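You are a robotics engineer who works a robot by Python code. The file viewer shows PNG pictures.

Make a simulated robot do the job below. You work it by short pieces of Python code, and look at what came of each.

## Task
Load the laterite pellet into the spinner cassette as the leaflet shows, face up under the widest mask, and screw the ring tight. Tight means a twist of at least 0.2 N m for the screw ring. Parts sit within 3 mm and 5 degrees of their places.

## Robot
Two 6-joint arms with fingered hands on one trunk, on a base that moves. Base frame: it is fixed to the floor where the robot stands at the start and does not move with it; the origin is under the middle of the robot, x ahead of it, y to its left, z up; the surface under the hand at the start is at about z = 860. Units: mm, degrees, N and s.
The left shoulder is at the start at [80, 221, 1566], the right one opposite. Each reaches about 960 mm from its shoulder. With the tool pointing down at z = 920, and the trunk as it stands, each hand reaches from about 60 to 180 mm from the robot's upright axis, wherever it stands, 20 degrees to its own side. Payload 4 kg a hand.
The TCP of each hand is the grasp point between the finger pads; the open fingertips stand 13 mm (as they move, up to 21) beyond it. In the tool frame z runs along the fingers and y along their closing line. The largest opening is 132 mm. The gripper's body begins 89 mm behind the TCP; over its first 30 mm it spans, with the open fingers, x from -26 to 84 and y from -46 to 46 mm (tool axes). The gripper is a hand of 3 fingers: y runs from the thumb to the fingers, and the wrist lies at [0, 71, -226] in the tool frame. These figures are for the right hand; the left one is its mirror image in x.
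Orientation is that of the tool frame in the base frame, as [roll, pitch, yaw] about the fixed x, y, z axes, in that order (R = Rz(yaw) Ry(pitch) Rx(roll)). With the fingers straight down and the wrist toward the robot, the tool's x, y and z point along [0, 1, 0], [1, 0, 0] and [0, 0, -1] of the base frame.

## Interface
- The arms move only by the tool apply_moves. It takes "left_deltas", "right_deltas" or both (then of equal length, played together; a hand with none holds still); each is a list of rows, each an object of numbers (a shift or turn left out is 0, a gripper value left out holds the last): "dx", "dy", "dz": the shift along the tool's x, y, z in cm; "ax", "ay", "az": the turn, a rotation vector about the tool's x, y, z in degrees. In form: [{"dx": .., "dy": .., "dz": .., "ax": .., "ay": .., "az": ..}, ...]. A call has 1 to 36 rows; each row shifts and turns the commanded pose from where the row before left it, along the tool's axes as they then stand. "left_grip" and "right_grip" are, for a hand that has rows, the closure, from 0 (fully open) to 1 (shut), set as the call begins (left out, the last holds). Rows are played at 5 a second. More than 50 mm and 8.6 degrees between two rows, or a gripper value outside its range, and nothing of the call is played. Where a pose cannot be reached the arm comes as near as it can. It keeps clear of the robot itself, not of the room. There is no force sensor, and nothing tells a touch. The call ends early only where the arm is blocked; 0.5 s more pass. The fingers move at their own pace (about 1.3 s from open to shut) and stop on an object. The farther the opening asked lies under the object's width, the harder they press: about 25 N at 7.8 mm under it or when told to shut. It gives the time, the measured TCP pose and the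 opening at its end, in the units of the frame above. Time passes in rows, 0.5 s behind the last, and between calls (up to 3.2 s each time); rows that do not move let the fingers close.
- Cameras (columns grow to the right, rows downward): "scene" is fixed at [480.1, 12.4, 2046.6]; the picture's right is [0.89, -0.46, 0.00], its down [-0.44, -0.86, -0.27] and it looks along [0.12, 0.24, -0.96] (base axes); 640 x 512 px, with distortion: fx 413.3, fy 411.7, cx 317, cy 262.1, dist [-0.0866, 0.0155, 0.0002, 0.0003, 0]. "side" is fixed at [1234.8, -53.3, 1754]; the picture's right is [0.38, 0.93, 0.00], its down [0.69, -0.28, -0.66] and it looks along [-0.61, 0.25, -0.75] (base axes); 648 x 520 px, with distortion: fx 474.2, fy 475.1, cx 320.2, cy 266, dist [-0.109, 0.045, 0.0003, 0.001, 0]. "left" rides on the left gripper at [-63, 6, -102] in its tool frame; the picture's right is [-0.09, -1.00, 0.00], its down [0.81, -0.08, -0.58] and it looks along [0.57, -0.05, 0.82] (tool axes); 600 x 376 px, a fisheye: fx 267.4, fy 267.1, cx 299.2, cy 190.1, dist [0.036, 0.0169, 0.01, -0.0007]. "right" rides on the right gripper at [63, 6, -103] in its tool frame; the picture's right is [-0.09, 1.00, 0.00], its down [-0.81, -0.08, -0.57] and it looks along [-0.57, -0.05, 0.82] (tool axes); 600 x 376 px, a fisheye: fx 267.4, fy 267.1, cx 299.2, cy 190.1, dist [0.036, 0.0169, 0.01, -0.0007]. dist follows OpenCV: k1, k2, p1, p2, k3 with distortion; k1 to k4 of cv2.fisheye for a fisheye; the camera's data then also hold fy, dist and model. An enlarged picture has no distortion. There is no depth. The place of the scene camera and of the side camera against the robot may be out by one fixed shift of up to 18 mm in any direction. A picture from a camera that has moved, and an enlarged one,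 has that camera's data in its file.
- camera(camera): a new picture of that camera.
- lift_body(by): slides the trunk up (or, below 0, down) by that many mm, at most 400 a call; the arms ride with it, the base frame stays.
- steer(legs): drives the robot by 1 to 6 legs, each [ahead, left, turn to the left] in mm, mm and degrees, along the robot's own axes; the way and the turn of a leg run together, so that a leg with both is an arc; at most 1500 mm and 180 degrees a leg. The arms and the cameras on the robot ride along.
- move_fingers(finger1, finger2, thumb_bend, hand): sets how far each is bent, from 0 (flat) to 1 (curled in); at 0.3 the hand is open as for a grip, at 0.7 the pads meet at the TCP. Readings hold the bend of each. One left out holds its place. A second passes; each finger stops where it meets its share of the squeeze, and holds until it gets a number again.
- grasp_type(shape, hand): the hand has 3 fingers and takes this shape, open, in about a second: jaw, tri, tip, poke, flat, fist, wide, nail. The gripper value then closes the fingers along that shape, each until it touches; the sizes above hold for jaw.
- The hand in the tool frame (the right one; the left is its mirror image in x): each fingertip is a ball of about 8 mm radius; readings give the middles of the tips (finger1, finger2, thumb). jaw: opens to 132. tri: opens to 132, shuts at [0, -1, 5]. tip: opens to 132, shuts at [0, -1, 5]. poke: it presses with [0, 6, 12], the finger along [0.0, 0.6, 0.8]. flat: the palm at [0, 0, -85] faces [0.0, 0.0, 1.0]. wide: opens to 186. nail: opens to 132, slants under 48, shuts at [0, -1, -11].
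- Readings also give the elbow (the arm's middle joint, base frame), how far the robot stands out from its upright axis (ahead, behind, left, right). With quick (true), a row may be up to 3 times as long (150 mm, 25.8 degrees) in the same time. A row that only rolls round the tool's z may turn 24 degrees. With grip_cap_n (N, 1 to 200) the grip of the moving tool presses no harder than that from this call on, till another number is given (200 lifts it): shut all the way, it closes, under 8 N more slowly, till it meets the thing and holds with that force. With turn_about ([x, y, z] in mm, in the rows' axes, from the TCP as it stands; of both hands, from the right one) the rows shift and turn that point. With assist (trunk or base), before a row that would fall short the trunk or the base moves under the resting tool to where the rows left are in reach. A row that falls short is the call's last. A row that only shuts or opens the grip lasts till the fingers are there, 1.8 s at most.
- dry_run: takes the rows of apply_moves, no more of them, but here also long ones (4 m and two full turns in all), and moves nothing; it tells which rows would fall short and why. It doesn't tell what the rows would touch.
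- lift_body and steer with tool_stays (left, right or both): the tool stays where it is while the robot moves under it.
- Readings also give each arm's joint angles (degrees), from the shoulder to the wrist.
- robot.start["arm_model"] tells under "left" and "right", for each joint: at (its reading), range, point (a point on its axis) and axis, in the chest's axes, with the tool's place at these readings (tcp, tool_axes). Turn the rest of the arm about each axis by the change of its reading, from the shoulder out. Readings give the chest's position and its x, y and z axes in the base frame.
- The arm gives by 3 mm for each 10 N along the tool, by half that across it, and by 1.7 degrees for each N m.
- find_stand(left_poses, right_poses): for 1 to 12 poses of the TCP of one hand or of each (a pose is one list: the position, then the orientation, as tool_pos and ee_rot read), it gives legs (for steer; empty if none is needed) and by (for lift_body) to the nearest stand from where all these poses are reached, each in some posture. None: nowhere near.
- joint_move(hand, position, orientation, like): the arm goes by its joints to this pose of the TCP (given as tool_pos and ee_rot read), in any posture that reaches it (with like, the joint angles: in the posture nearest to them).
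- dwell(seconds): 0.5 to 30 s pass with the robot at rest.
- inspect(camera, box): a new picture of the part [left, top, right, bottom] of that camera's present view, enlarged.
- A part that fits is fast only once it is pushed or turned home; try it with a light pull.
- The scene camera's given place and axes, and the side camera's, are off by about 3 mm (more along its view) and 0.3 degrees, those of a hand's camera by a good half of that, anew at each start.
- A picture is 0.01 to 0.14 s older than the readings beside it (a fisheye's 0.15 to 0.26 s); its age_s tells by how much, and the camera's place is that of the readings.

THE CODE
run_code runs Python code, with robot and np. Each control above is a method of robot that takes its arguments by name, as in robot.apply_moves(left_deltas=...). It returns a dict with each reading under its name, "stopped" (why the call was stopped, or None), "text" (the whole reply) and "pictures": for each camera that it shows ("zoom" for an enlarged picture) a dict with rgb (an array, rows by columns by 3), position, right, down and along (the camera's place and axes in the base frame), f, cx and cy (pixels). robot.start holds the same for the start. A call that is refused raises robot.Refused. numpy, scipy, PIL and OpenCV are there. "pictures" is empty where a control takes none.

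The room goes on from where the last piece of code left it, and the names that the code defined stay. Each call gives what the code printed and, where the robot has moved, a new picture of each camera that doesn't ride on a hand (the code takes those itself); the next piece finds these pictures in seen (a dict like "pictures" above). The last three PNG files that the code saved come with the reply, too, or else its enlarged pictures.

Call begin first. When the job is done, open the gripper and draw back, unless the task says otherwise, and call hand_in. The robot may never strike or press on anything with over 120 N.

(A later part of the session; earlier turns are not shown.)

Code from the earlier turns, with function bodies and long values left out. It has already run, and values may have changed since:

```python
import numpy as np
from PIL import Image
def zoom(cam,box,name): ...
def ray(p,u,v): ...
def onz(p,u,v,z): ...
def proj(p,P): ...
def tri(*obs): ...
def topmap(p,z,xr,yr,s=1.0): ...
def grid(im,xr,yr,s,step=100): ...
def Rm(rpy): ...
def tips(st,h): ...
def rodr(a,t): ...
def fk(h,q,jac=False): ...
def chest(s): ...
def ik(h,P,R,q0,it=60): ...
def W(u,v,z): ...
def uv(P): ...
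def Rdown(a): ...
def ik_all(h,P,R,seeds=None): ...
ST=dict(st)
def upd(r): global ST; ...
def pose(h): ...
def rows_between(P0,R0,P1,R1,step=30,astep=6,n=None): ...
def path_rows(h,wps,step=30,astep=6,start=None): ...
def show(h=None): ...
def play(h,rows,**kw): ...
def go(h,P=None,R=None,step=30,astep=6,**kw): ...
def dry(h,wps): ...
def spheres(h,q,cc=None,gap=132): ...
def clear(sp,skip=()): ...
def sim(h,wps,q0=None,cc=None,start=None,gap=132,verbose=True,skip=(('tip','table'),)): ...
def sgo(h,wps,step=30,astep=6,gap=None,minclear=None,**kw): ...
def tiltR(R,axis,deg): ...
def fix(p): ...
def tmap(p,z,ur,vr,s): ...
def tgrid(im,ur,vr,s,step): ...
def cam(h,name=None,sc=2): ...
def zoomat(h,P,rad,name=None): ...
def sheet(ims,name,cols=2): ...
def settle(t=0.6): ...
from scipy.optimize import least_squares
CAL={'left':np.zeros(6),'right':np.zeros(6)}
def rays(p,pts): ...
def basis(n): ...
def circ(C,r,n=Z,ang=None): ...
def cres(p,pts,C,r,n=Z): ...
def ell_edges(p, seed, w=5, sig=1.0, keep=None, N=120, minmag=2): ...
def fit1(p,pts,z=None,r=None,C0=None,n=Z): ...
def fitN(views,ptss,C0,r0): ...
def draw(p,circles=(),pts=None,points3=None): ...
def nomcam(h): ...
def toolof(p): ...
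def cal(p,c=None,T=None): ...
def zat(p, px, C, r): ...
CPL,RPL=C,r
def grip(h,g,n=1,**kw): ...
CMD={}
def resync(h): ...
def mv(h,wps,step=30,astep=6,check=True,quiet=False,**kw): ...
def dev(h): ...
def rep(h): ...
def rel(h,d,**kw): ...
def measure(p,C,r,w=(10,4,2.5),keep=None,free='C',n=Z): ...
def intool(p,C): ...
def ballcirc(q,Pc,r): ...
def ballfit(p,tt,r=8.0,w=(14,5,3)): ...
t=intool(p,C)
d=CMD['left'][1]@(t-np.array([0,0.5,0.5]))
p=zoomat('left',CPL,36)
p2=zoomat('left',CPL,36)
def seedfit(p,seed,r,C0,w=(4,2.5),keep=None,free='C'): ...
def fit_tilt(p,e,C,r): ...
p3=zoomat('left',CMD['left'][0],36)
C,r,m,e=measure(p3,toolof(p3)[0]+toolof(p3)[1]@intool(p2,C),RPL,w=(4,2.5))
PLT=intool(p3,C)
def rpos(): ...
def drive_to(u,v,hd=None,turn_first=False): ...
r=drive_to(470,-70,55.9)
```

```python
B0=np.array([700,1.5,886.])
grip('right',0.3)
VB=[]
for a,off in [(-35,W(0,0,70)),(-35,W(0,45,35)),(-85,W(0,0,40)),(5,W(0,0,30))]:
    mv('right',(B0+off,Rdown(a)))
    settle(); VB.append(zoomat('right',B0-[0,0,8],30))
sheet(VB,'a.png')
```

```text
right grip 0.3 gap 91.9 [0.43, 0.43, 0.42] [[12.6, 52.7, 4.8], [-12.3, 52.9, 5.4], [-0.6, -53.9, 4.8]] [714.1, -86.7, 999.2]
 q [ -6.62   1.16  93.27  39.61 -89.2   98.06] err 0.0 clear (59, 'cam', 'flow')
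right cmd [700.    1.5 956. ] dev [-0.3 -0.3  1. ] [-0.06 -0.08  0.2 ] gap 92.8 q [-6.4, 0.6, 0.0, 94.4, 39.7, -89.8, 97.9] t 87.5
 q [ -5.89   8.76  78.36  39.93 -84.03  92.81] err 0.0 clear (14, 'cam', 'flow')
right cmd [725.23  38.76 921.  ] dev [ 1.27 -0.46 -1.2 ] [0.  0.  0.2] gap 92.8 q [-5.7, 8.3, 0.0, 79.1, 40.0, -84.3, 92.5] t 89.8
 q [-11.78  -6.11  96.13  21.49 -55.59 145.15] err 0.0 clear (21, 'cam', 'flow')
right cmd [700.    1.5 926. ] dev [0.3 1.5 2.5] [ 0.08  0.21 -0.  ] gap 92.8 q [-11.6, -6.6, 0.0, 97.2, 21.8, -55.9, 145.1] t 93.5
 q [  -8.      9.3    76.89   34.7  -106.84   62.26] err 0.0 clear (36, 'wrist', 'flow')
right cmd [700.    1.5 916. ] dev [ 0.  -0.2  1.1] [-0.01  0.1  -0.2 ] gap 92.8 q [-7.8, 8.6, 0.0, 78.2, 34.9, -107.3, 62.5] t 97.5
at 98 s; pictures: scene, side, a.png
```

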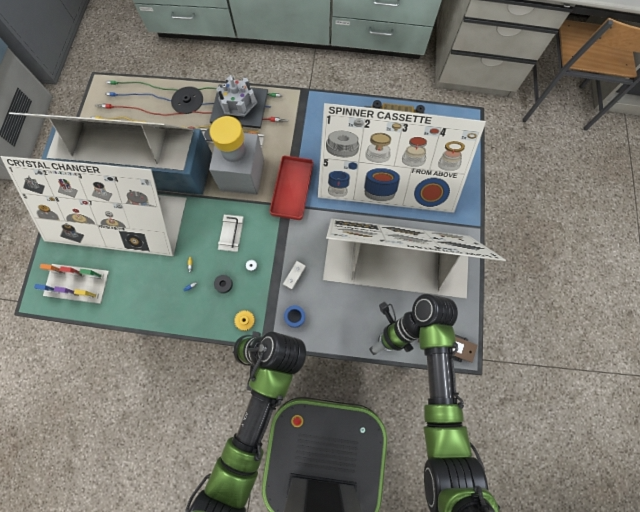

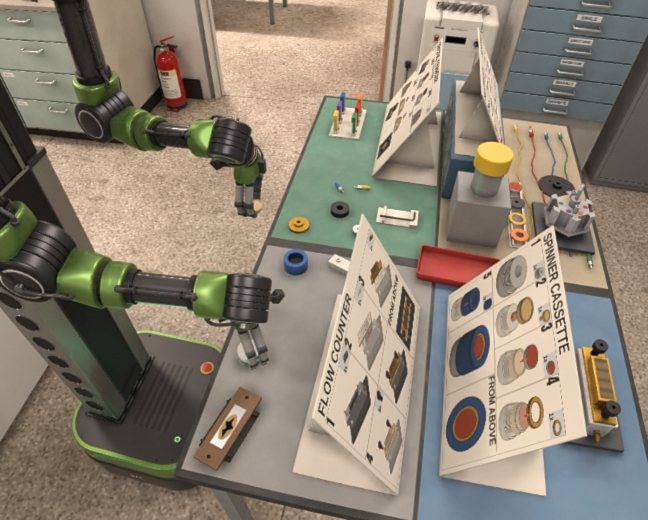

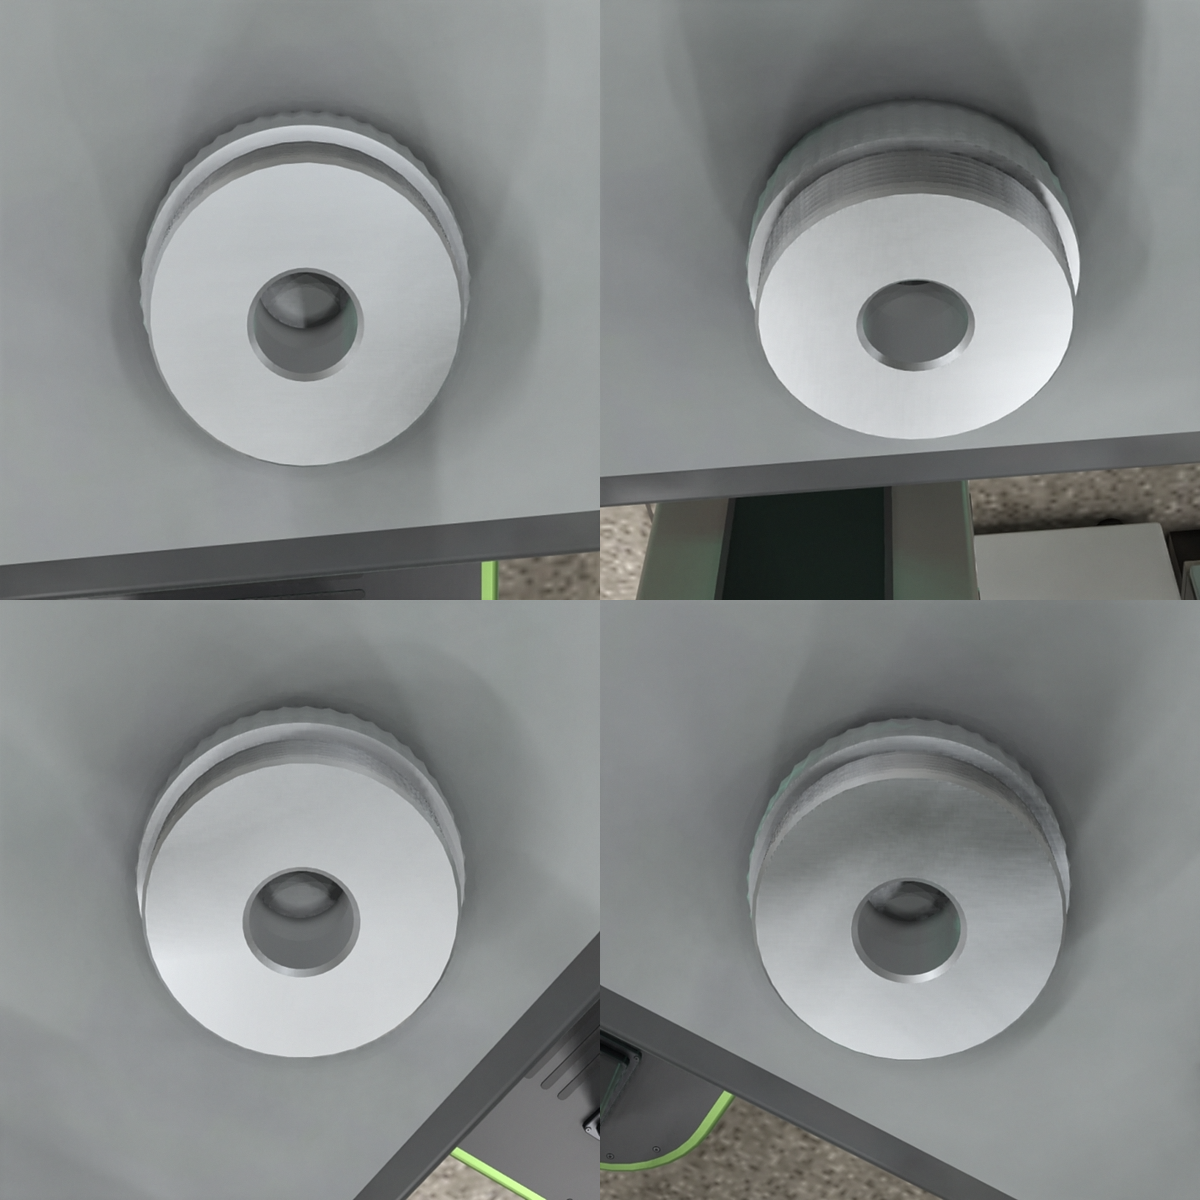

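```python
seeds=[(151,162,461,464),(159,194,473,438),(147,163,458,457),(157,178,463,459)]
EB=[]
for p,s in zip(VB,seeds):
    C,r,m,e=seedfit(p,s,25,B0,free='r'); EB.append(e); print(C,r,m,len(e))
CB,RB,m=fitN(VB,EB,C,r); print(CB,RB,m)
Cs=[fit1(p,e,r=RB,C0=CB)[0] for p,e in zip(VB,EB)]; print(np.array(Cs))
print('bore chamfer',seedfit(VB[0],(247,268,364,381),9,Cs[0],free='r')[:3])
print('bore',seedfit(VB[0],(253,271,358,373),9,Cs[0]-[0,0,1],free='r',w=(2.5,2))[:3])
p=VB[1];C=Cs[1]
print('thread bottom',zat(p,(315,149),C,RB+0.7)-C[2])
for rb in (27.5,28,28.5,29): print(rb,'band top',zat(p,(315,136),C,rb)-C[2],'bottom',zat(p,(315,100),C,rb)-C[2], 'v0', zat(VB[0],(305,124),Cs[0],rb)-Cs[0][2],zat(VB[0],(305,109),Cs[0],rb)-Cs[0][2])
grip('right',0.48); settle()
pq=zoomat('right',CMD['right'][0]-[0,0,10],36)
tt=np.array(ST['right_fingertips']); tt[:,0]=[12,-12,0]; tt[:,2]=[4.8,4.8,3.9]; tt[:2,1]=tt[:2,1].mean()
o_,E=ballfit(pq,tt)
for x in o_: print(x)
q=cal(pq);P,R=toolof(pq)
sheet([draw(pq,[ballcirc(q,P+R@np.array(t),8) for t in tt],E),draw(p,[(C,RB),(C-[0,0,11],28.5),(C-[0,0,24],28.5)])],'a.png')
```

```text
[700.67   1.12 886.  ] 24.91584727549776 0.03597543420435123 120
[701.41  -0.48 886.  ] 24.963154528736496 0.04194101576235454 120
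[701.18   1.08 886.  ] 24.967139593865305 0.03254686064148338 120
[700.59   0.82 886.  ] 24.880648274270442 0.04311209219711998 116
[700.89   0.92 886.16] 24.894363832319538 0.26956538728963686
[[700.7    1.16 886.15]
 [701.59  -0.24 886.38]
 [701.37   1.08 886.42]
 [700.59   0.79 885.93]]
bore chamfer (array([700.7 ,   1.15, 886.15]), np.float64(9.424181796519246), np.float64(0.03071239330786213))
bore (array([700.7 ,   1.16, 885.15]), np.float64(8.414526445013513), np.float64(0.03372708183120032))
thread bottom -11.702781475649203
27.5 band top -12.382987527698901 bottom -24.43922532697559 v0 -14.061994172891104 -26.269182324930284
28 band top -11.479339187896699 bottom -23.46121828705907 v0 -11.422518738641884 -23.456717195612327
28.5 band top -10.575747078137852 bottom -22.483308231592787 v0 -8.7830831356913 -20.644306947968175
29 band top -9.672208280273367 bottom -21.505490117483646 v0 -6.143685302133463 -17.83194874032199
right grip 0.48 gap 67.6 [0.5, 0.5, 0.5] [[12.4, 42.5, 4.7], [-11.7, 42.1, 5.2], [0.3, -43.0, 3.5]] [699.9, 0.9, 917.1]
(array([0.37, 0.39, 0.05]), np.float64(8.02100305772436), np.float64(0.05608476777247873))
(array([0.8 , 0.62, 0.35]), np.float64(8.092440126854132), np.float64(0.04818283778336596))
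(array([ 0.36, -0.76, -0.14]), np.float64(9.177739528953165), np.float64(0.07642162006766728))
at 100 s; pictures: scene, side, a.png
```

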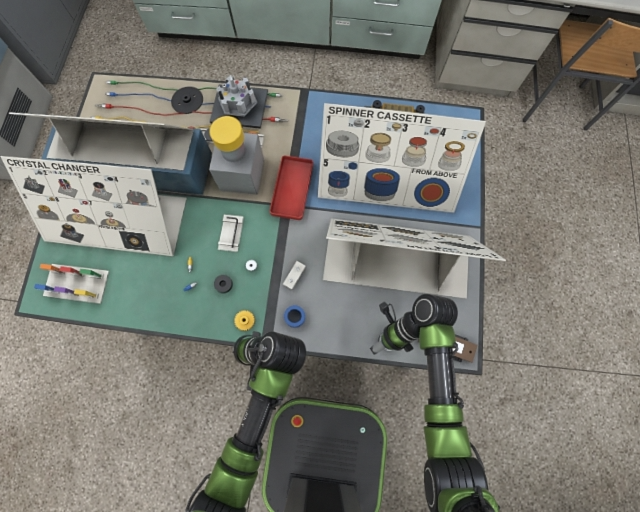

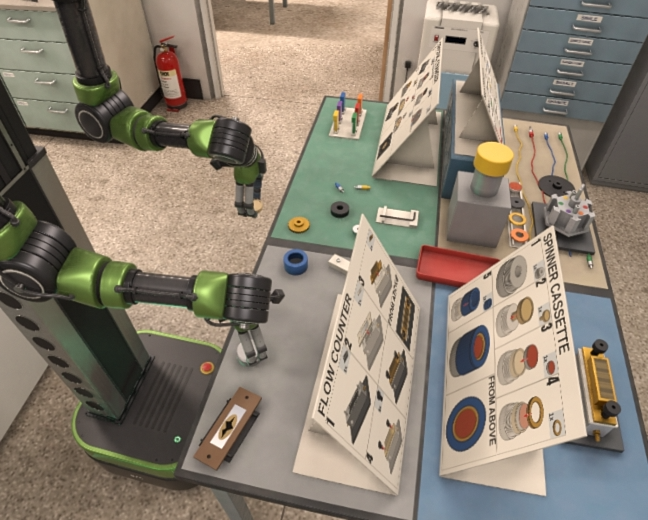

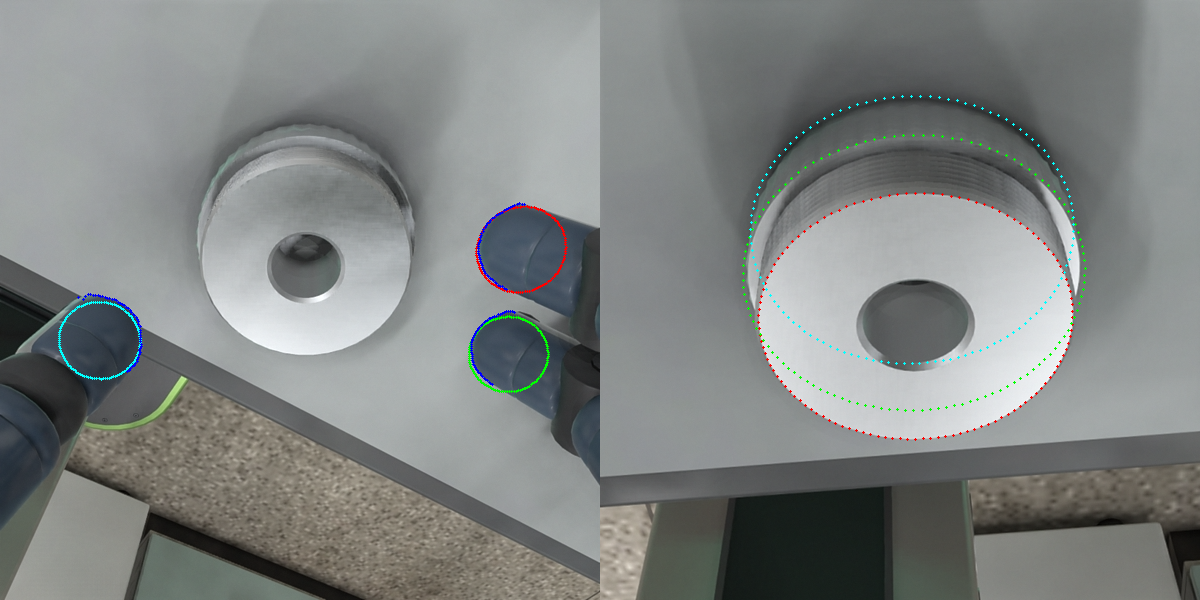

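```python
CAL['right']=np.array([-0.6,0,0.5,0,0,0.])
CB,RB,m=fitN(VB,EB,CB,RB); print(CB,RB,m)
HD=55.0
mv('right',[(CMD['right'][0]+[0,0,60],None),(W(780,280,1000),Rdown(HD-90))])
mv('left',[(CB+[0,0,95],Rdown(HD-90))]); settle()
p=zoomat('left',CB,40,'a.png')
print(proj(cal(p),CB))
```

```text
[700.86   0.83 886.72] 24.708553794239698 0.23072274165903828
 q [  -7.95    8.58   88.02   37.03 -115.     68.74] err 1.6 clear (43, 'wrist', 'flow')
 q [  29.85   -9.22  111.82   39.35 -115.     74.76] err 18.8 clear (73, 'wrist', 'flow')
Traceback (most recent call last):
  File "code26", line 4, in <module>
    mv('right',[(CMD['right'][0]+[0,0,60],None),(W(780,280,1000),Rdown(HD-90))])
    ~~^^^^^^^^^^^^^^^^^^^^^^^^^^^^^^^^^^^^^^^^^^^^^^^^^^^^^^^^^^^^^^^^^^^^^^^^^^
  File "code19", line 12, in mv
    if not ok: raise RuntimeError('path not reachable')
               ^^^^^^^^^^^^^^^^^^^^^^^^^^^^^^^^^^^^^^^^
RuntimeError: path not reachable
at 100 s; pictures: none, as the robot has not moved
```

```python
mv('right',[(CMD['right'][0]+[0,0,35],Rdown(HD-80)),(W(790,270,990),Rdown(HD-130))])
mv('left',[(CB+[0,0,95],Rdown(HD-110))]); settle()
p=zoomat('left',CB,40,'a.png')
print(proj(cal(p),CB))
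```

```text
q [ -6.43   3.21  90.42  40.04 -95.1   89.73] err 0.0 clear (45, 'wrist', 'flow')
 q [ 34.46 -17.17 116.93  39.77 -93.92 100.57] err 0.0 clear (62, 'tip', 'brown')
right cmd [ 805.54 -219.33  990.  ] dev [-0.44 -0.77  2.6 ] [ 0.03 -0.1  -0.1 ] gap 67.4 q [35.4, -17.7, 0.0, 117.7, 40.0, -94.5, 99.9] t 103.5
 q [ -47.29   25.21   65.13  -36.64 -107.37  -68.72] err 0.0 clear (100, 'body', 'flow')
left cmd [700.86   0.83 981.72] dev [0.14 0.27 0.18] [-0.03  0.22  0.1 ] gap 39.0 q [-47.7, 24.6, 0.0, 66.3, -36.8, -108.2, -68.8] t 107.4
[[300.75 313.33]]
at 108 s; pictures: scene, side, a.png
```

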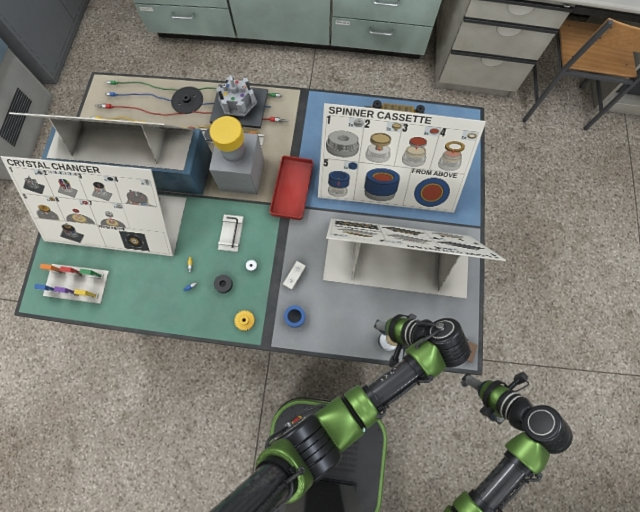

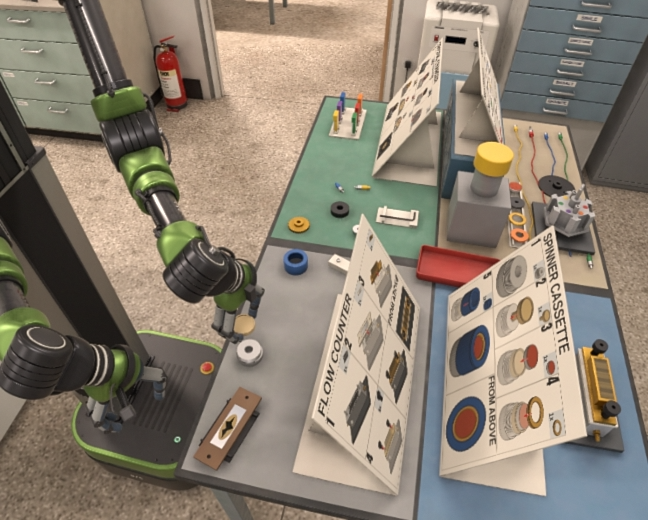

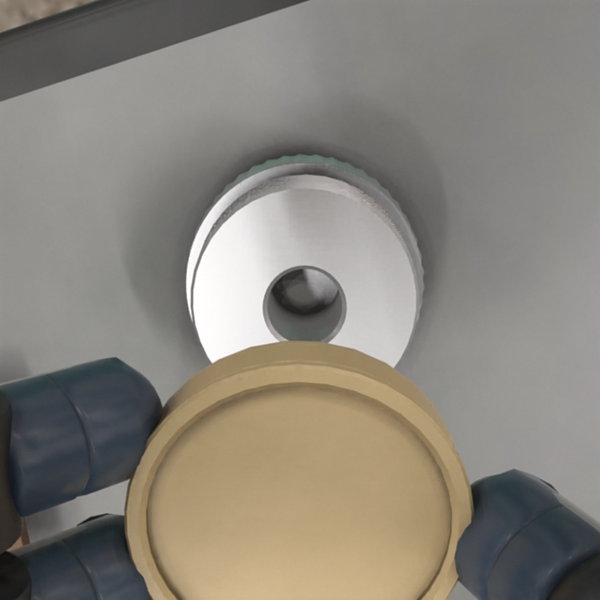

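```python
def held(h,t,r,rad=30,w=(4,2.5),keep=None):
    p=zoomat(h,pose(h)[0]+pose(h)[1]@np.array(t),rad); P,R=toolof(p)
    C,r,m,e=measure(p,P+R@np.array(t),r,w=w,keep=keep)
    C2,tl,m2=fit_tilt(p,e,C,r); print('held',intool(p,C),'m %.3f'%m,'tilt',tl,intool(p,C2),'m %.3f'%m2)
    return intool(p,C),p,C
t,ph,Ch=held('left',PLT,RPL); PLT=t
C,r,m,e=seedfit(p,(263,265,347,346),9.36,CB,keep=lambda x,y:y<335); print('bore',C,m,intool(p,C))
C,r,m,e=seedfit(p,(194,189,416,412),RB,CB,keep=lambda x,y:y<345); print('top',C,m,intool(p,C))
C1,r1,m1=fit1(p,e,z=CB[2]); print(C1,r1,intool(p,C1))
im1=draw(p,[(C,r)],e)
tb=intool(p,C1); R=toolof(p)[1]
d=R@(tb-PLT); print('needed',d)
rel('left',[d[0],d[1],-57],step=15); settle()
p=zoomat('left',CB,34)
sheet([im1,draw(p,[(C1,RB)]),zoomat('side',CB+[0,0,10],45)],'a.png')
```

```text
held [-0.2   0.57 -0.4 ] m 0.077 tilt [-0.93 -1.02] [0.26 0.52 0.57] m 0.041
bore [699.13   0.38 888.36] 0.04830255782109649 [-1.52 -0.27 93.62]
top [698.99   0.24 889.12] 0.031437062365156976 [-1.72 -0.24 92.85]
[699.55   0.73 886.72] 25.012392254037174 [-0.98 -0.31 95.25]
needed [ -1.48   0.27 -95.64]
 q [-47.27  26.93  52.83 -35.18 -98.74 -62.35] err 0.0 clear (70, 'tip', 'brown')
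left cmd [699.38   1.1  924.72] dev [-2.28 -1.   -0.22] [0.05 0.28 0.1 ] gap 39.0 q [-47.6, 26.3, 0.0, 53.9, -35.2, -99.5, -62.3] t 109.2
at 110 s; pictures: scene, side, a.png
```

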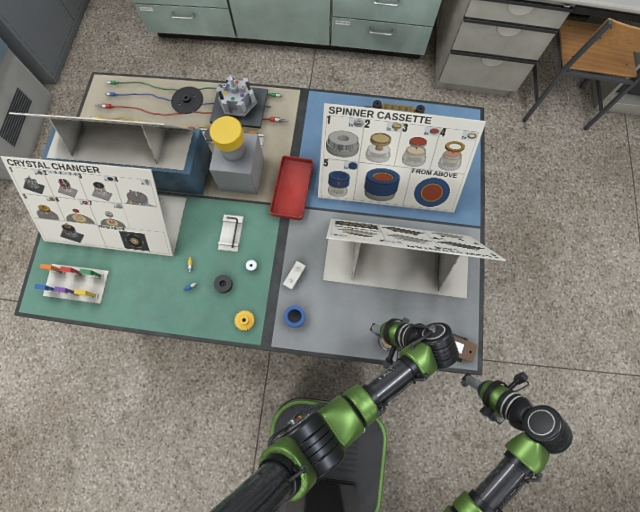

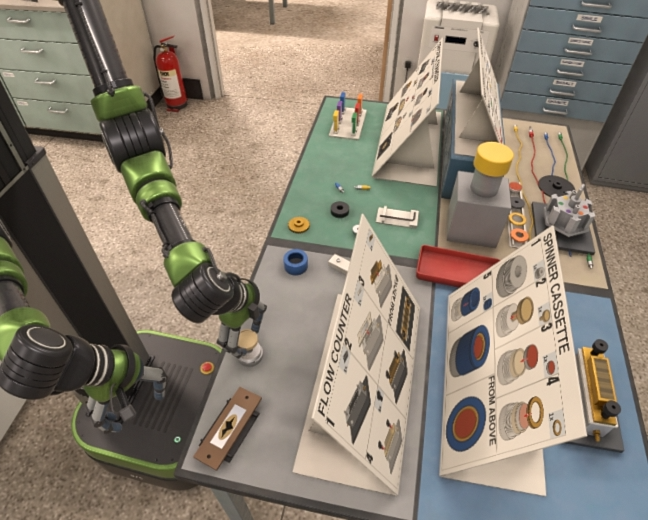

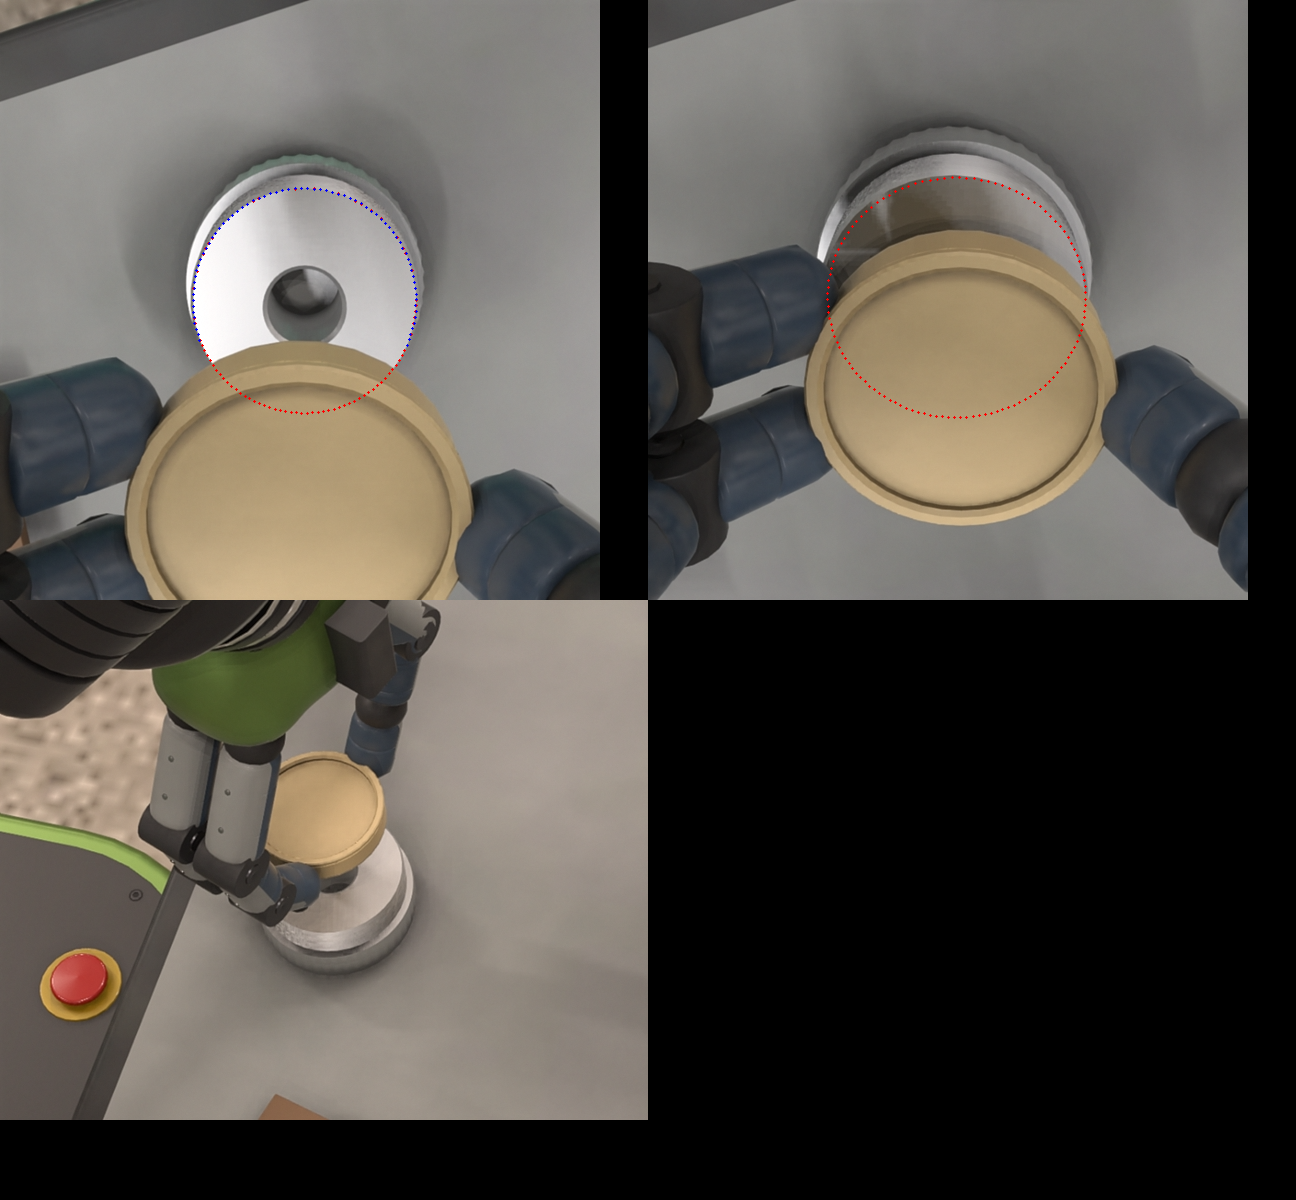

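```python
def fitxy(p,e,z,r,C0):
    q=cal(p); s=least_squares(lambda x:cres(q,e,np.r_[x,z],r),np.array(C0[:2],float),loss='soft_l1',f_scale=0.1); return np.r_[s.x,z],np.median(abs(s.fun))
kp=lambda x,y: y<230+((x-305)/100)**2*22-6 and y<270
e=ell_edges(p,proj(cal(p),circ(C1,RB)),5,keep=kp)
Ca,r,m=fit1(p,e,r=24.9,C0=C1); print(len(e),Ca,m,intool(p,Ca))
Cb,m=fitxy(p,e,CB[2],24.9,C1); print(Cb,m,intool(p,Cb))
P,R=toolof(p)
Cp,r,m,e2=measure(p,P+R@PLT,RPL,w=(4,2.5)); print('plunger',Cp,intool(p,Cp),fit_tilt(p,e2,Cp,r))
print(Ca-Cp,Cb-Cp)
Image.fromarray(draw(p,[(Ca,24.9),(Cp,r)],e)).resize((1200,1200)).save('a.png')
```

```text
30 [699.39  -0.23 888.69] 0.03416459977134778 [ 1.2   1.99 35.87]
[699.73   0.18 886.72] 0.048300692271157075 [ 1.71  1.85 37.83]
plunger [697.56   0.23 924.96] [-0.15  0.53 -0.4 ] (array([697.87,   0.48, 924.11]), array([-0.79, -0.97]), np.float64(0.03593452743985992))
[  1.83  -0.45 -36.27] [  2.16  -0.04 -38.23]
at 110 s; pictures: a.png
```

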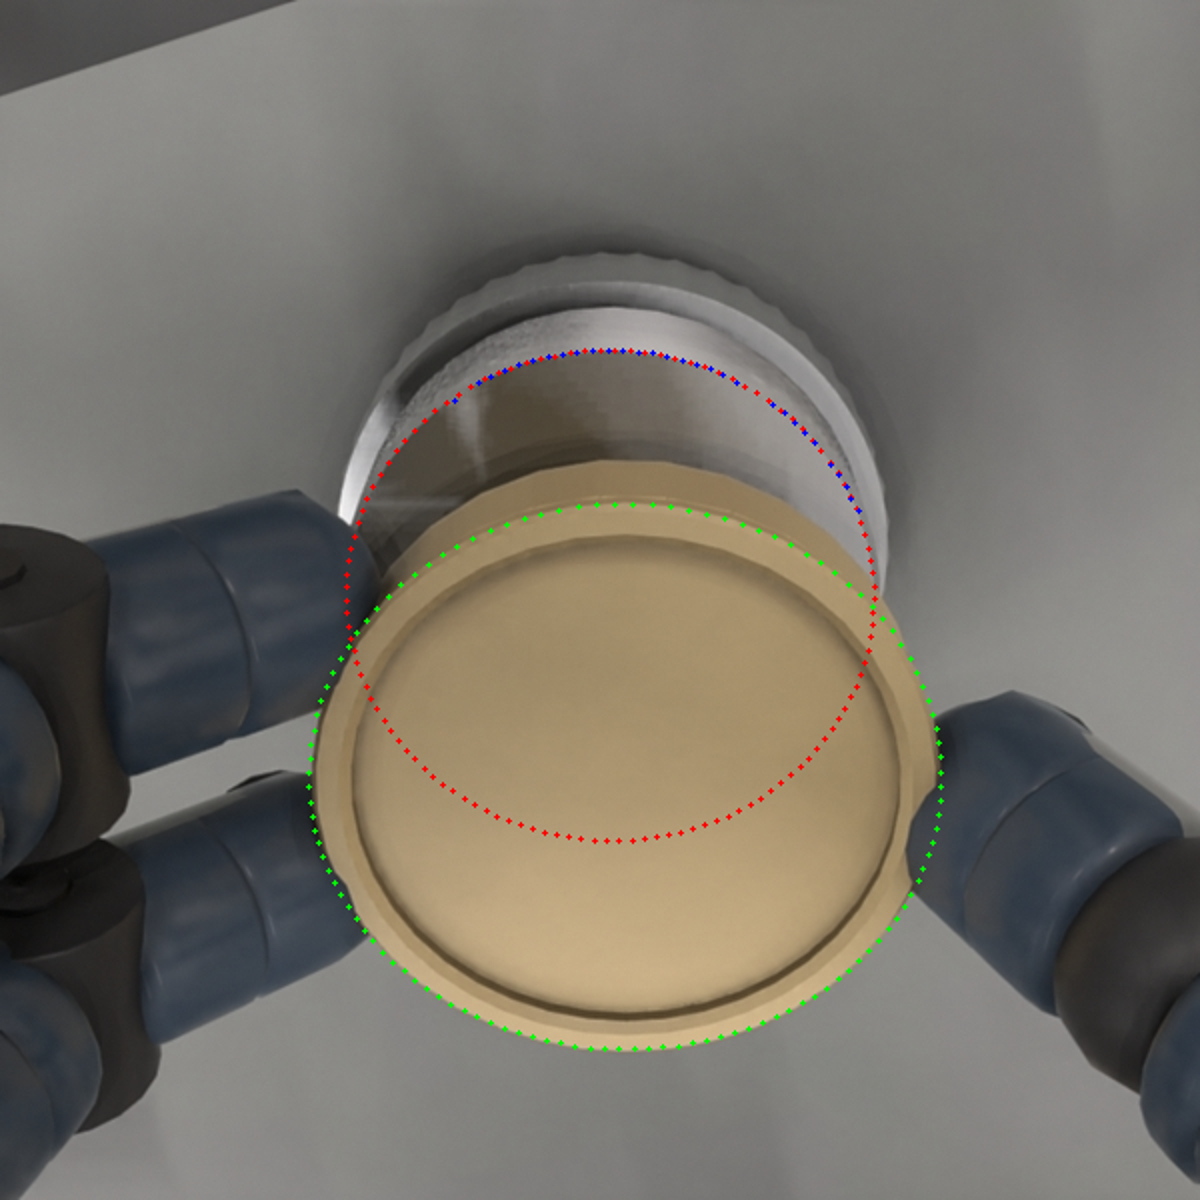

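```python
rel('left',[1.6,-0.6,0],quiet=True)
for dz in (6,6,8):
    rel('left',[0,0,-dz],step=2,quiet=True); settle(0.5); rep('left')
    t,ph,Ch=held('left',PLT,RPL)
    if abs(t[2]-PLT[2])>0.8: print('shifted'); break
sheet([ph,zoomat('side',CB+[0,0,10],45)],'a.png')
```

```text
left cmd [700.98   0.5  918.72] dev [-0.48 -0.3  -1.12] [-0.03  0.22  0.1 ] gap 39.0 q [-47.7, 27.2, 0.0, 51.5, -35.1, -98.2, -61.3] t 112.3
held [-0.15  0.53 -0.37] m 0.087 tilt [-1.01 -1.1 ] [0.34 0.49 0.66] m 0.044
left cmd [700.98   0.5  912.72] dev [-1.18 -0.2   0.78] [0.05 0.28 0.1 ] gap 39.0 q [-47.7, 27.5, 0.0, 49.9, -35.0, -97.3, -60.6] t 113.7
held [-0.36  0.35 -0.85] m 0.122 tilt [-1.19 -1.46] [0.24 0.33 0.43] m 0.040
left cmd [700.98   0.5  904.72] dev [-2.38 -1.1  -0.22] [0.05 0.28 0.1 ] gap 39.0 q [-47.7, 28.3, 0.0, 47.4, -34.9, -95.8, -59.6] t 115.3
held [-0.14  0.4  -0.45] m 0.075 tilt [-0.79 -1.15] [0.31 0.39 0.49] m 0.041
at 115 s; pictures: scene, side, a.png
```

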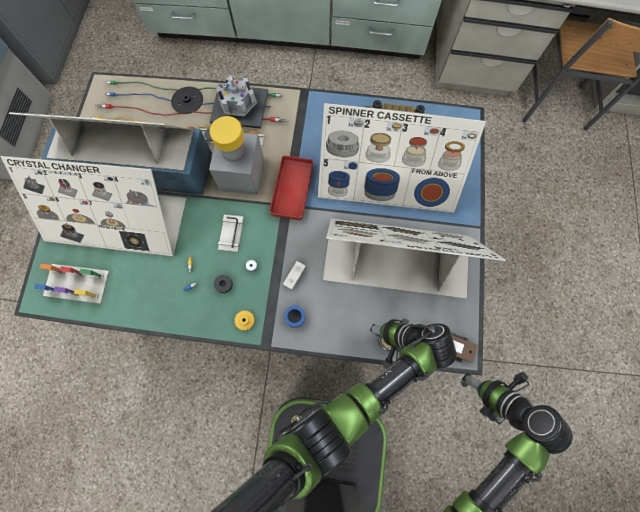

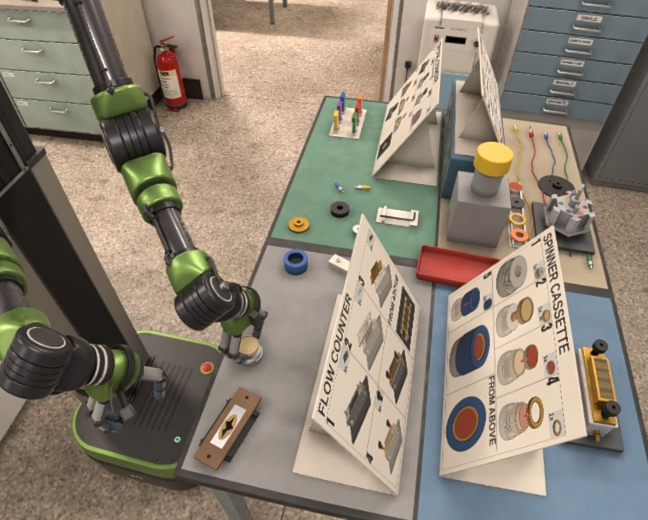

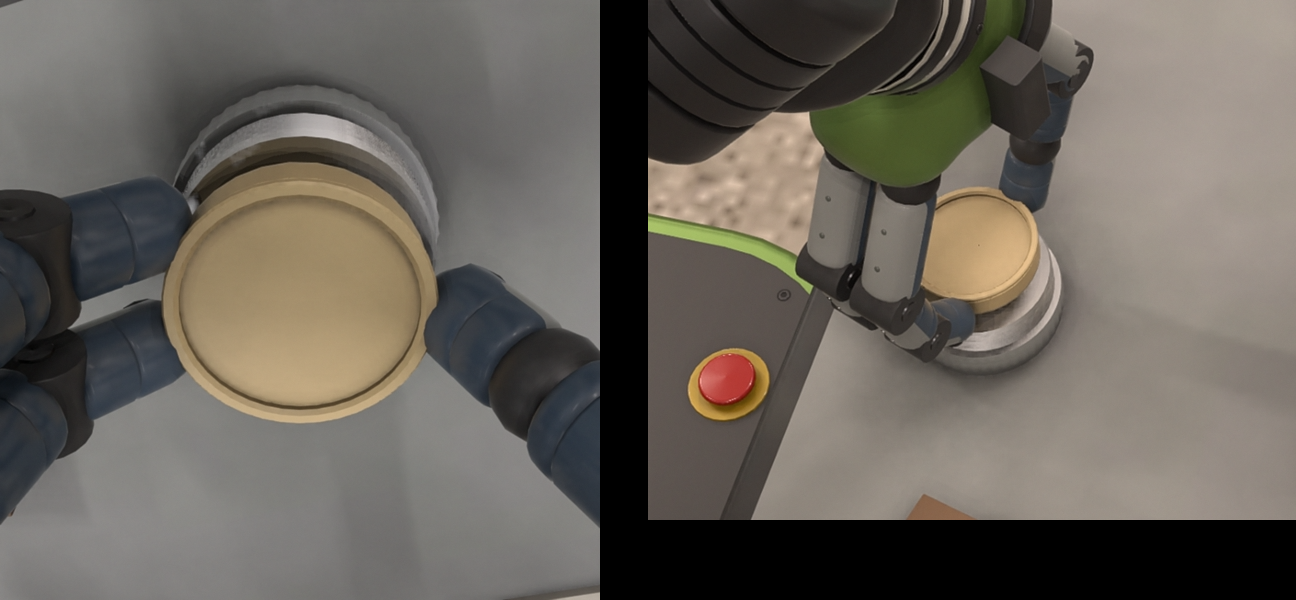

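```python
for dz in (2,2,1.5,1.5):
    rel('left',[0,0,-dz],step=2,quiet=True); settle(0.5); rep('left')
    t,ph,Ch=held('left',PLT,RPL)
    if t[2]<PLT[2]-0.7: print('shifted'); break
sheet([ph,zoomat('side',CB+[0,0,10],45)],'a.png')
```

```text
left cmd [700.98   0.5  902.72] dev [-2.38 -0.8   0.28] [0.05 0.28 0.1 ] gap 39.0 q [-47.7, 28.4, 0.0, 46.8, -34.9, -95.4, -59.3] t 116.3
held [-0.14  0.36 -0.5 ] m 0.098 tilt [-0.86 -1.26] [0.35 0.36 0.52] m 0.031
left cmd [700.98   0.5  900.72] dev [-1.08 -1.2  -0.22] [0.05 0.28 0.1 ] gap 39.0 q [-47.7, 28.6, 0.0, 46.2, -34.8, -95.1, -59.1] t 117.3
held [-0.12  0.38 -0.53] m 0.089 tilt [-0.84 -1.11] [0.33 0.35 0.41] m 0.041
left cmd [700.98   0.5  899.22] dev [-1.28 -1.2   0.28] [0.05 0.28 0.1 ] gap 39.0 q [-47.7, 28.8, 0.0, 45.6, -34.8, -94.7, -58.8] t 118.3
held [-0.15  0.36 -0.54] m 0.065 tilt [-0.8  -1.11] [0.29 0.35 0.38] m 0.025
left cmd [700.98   0.5  897.72] dev [-1.58 -1.5   0.58] [0.05 0.28 0.1 ] gap 39.0 q [-47.7, 29.0, 0.0, 45.0, -34.8, -94.4, -58.6] t 119.3
held [-0.12  0.38 -0.54] m 0.087 tilt [-0.86 -1.03] [0.33 0.33 0.4 ] m 0.038
at 119 s; pictures: scene, side, a.png
```

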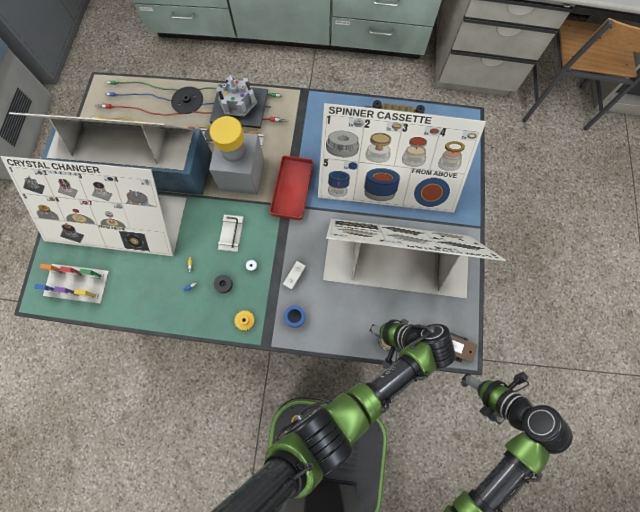

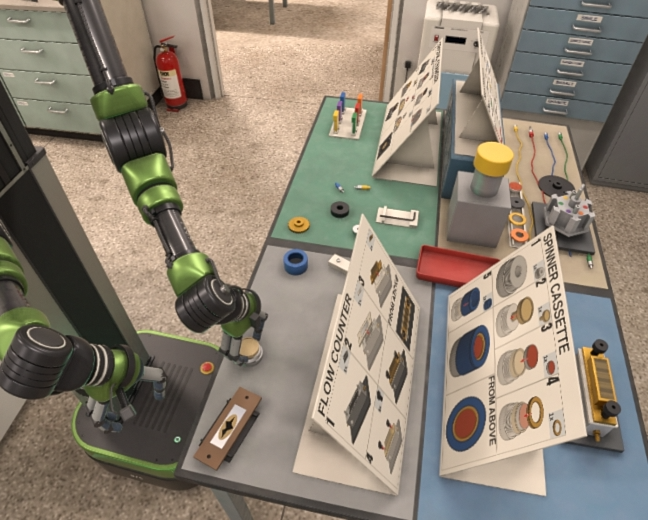

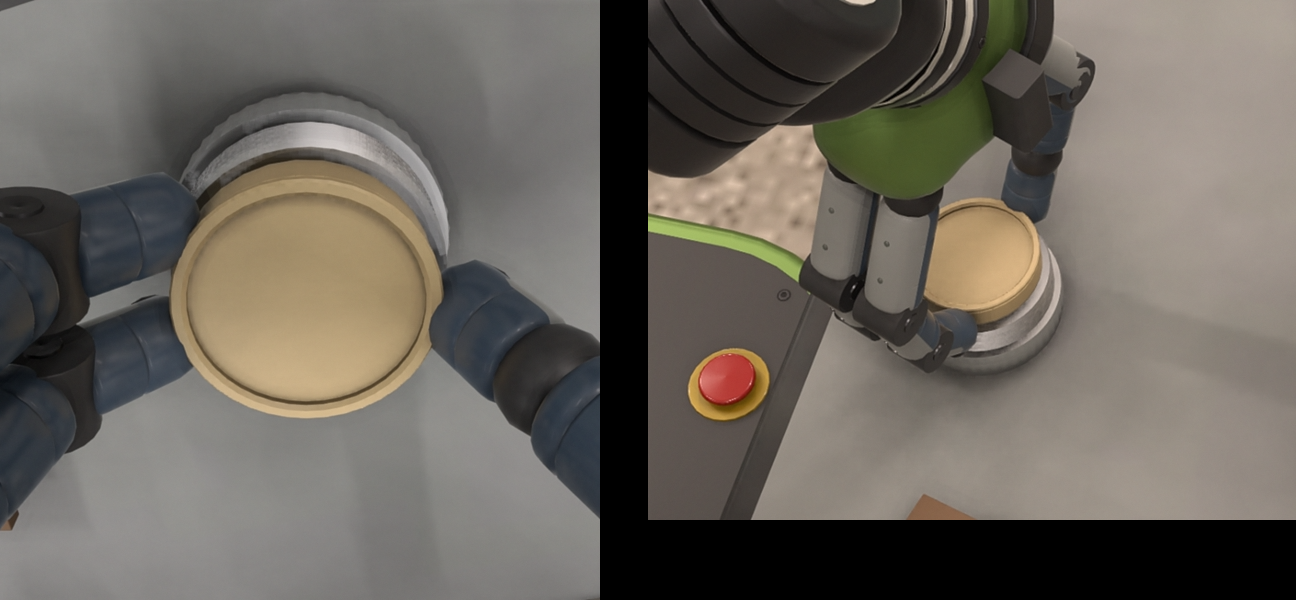

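```python
rel('left',[0,0,-1],quiet=True)
grip('left',0.5); settle()
pa=zoomat('left',CB+[0,0,5],30)
rel('left',[0,0,30],step=8,quiet=True); settle()
pb=zoomat('left',CB+[0,0,5],30)
mv('left',(CMD['left'][0]+CMD['left'][1]@[-55,0,0],None)); settle()
pc=zoomat('left',CB+[0,0,0],30)
sheet([pa,pb,pc,zoomat('side',CB+[0,0,10],45)],'a.png')
```

```text
left grip 0.5 gap 65.1 [0.5, 0.51, 0.5] [[-12.1, 40.9, 5.1], [12.3, 40.4, 4.9], [0.4, -41.6, 4.2]] [698.8, -0.5, 896.8]
 q [ -50.33   17.57   67.51  -34.89 -104.83  -62.93] err 0.0 clear (68, 'tip', 'brown')
left cmd [655.93 -31.05 926.72] dev [-2.53 -1.85  2.68] [0.02 0.14 0.1 ] gap 65.2 q [-50.7, 17.1, 0.0, 68.6, -35.0, -105.7, -63.0] t 124.6
at 125 s; pictures: scene, side, a.png
```

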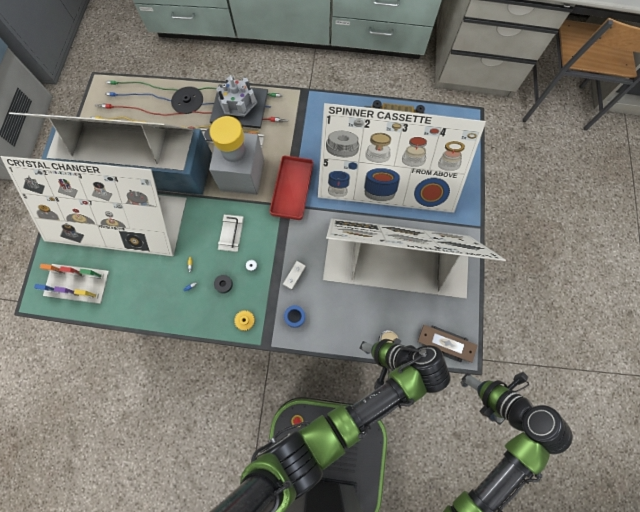

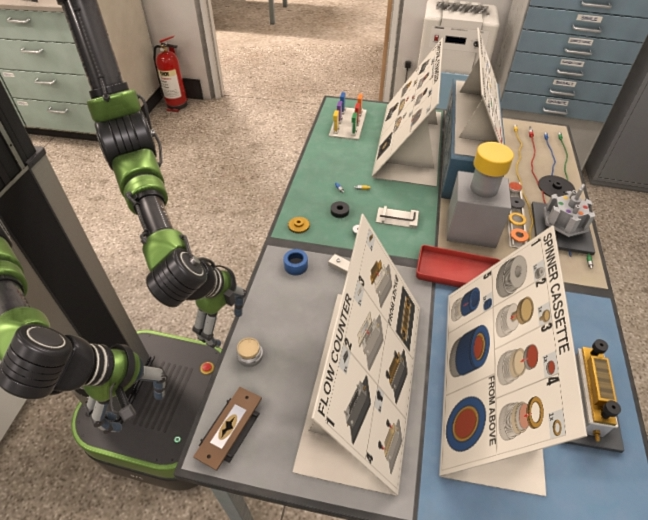

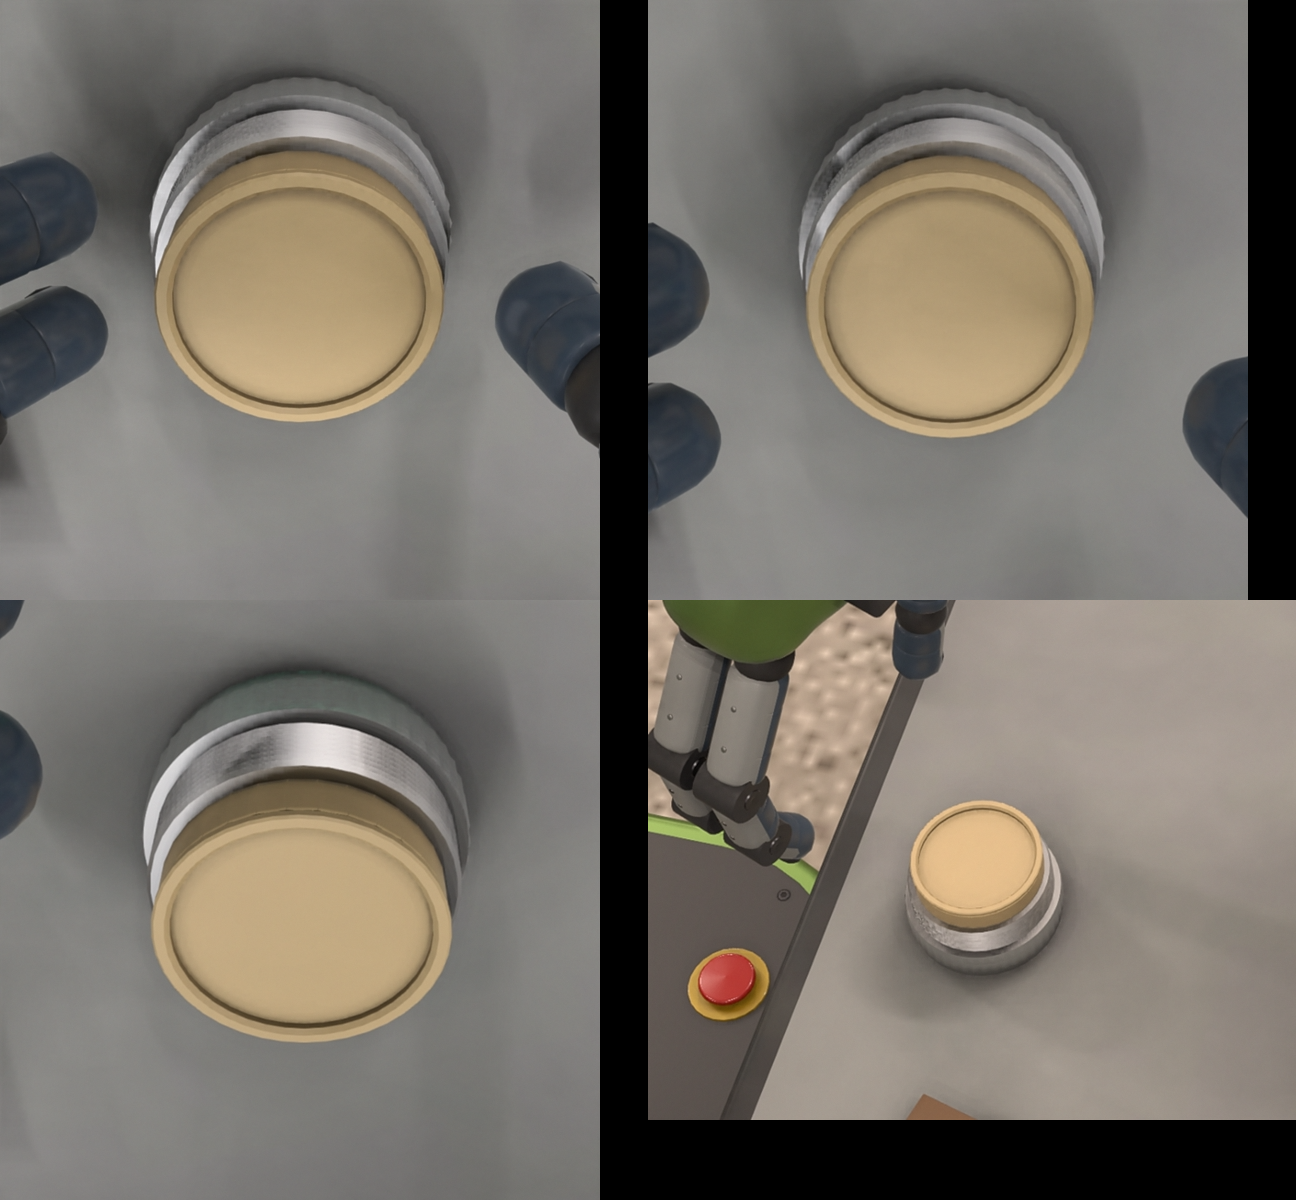

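```python
for pp,sd in ((pa,(155,171,443,421)),(pb,(159,172,446,437)),(pc,(152,215,452,442))):
    C,r,m,e=seedfit(pp,sd,RPL,CB+[0,0,10]); print(C,m,intool(pp,C),fit_tilt(pp,e,C,r))
print('head bottom',zat(pc,(303,181),C,RPL)-C[2],'base top',zat(pc,(303,165),C,24.8)-C[2],'band top',zat(pc,(303,109),C,28)-C[2],'table',zat(pc,(303,71),C,28)-C[2])
RG=np.array([499,179,897.])
VR=[]
mv('left',[(CMD['left'][0]+[0,0,30],None),(RG+[0,0,50],Rdown(HD-110))]); settle(); VR.append(zoomat('left',RG-[0,0,10],38))
mv('left',(RG+[0,0,30]+CMD['left'][1]@[-70,0,0],None)); settle(); VR.append(zoomat('left',RG-[0,0,10],38))
mv('left',(RG+[0,0,40]+CMD['left'][1]@[60,0,0],None)); settle(); VR.append(zoomat('left',RG-[0,0,10],38))
sheet(VR,'a.png')
```

```text
[700.03   0.26 895.36] 0.0531851941549597 [ 1.26 -0.16  1.61] (array([700.19,   0.37, 894.97]), array([-0.32, -0.52]), np.float64(0.05116443071939969))
[700.71   0.22 894.13] 0.04732546932996051 [ 0.97 -0.33 31.4 ] (array([700.8 ,   0.28, 893.83]), array([-0.29, -0.41]), np.float64(0.03481746030259458))
[701.62   1.14 895.51] 0.04806312515402311 [58.21  0.34 33.79] (array([701.7 ,   1.18, 895.4 ]), array([ 0.06, -0.25]), np.float64(0.03417221861041142))
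head bottom -8.85433360403556 base top -11.72572924499707 band top -23.461792754666362 table -36.438894711022044
 q [ -50.12   16.7    73.69  -35.89 -109.08  -66.35] err 0.0 clear (94, 'tip', 'brown')
 q [-17.5    4.95  87.39 -39.79 -90.2  -93.53] err 0.0 clear (77, 'wrist', 'flow')
left cmd [499. 179. 947.] dev [-1.7 -0.9 -0.1] [-0.16 -0.11 -0.1 ] gap 65.2 q [-18.0, 4.3, 0.0, 88.5, -39.9, -90.8, -93.3] t 127.9
 q [-17.39  -5.65  95.75 -39.83 -88.39 -92.18] err 0.0 clear (92, 'knuck', 'table')
left cmd [441.66 138.85 927.  ] dev [-2.16 -0.75 -1.3 ] [-0.08 -0.06 -0.1 ] gap 65.2 q [-17.7, -6.2, 0.0, 96.4, -39.9, -88.6, -91.9] t 130.0
 q [-18.12  14.88  72.77 -39.9  -87.   -90.06] err 0.0 clear (20, 'body', 'flow')
left cmd [548.15 213.41 937.  ] dev [-1.15 -0.51 -0.3 ] [ 0.  0. -0.] gap 65.2 q [-18.4, 14.0, 0.0, 74.3, -40.0, -87.7, -90.2] t 132.2
at 133 s; pictures: scene, side, a.png
```

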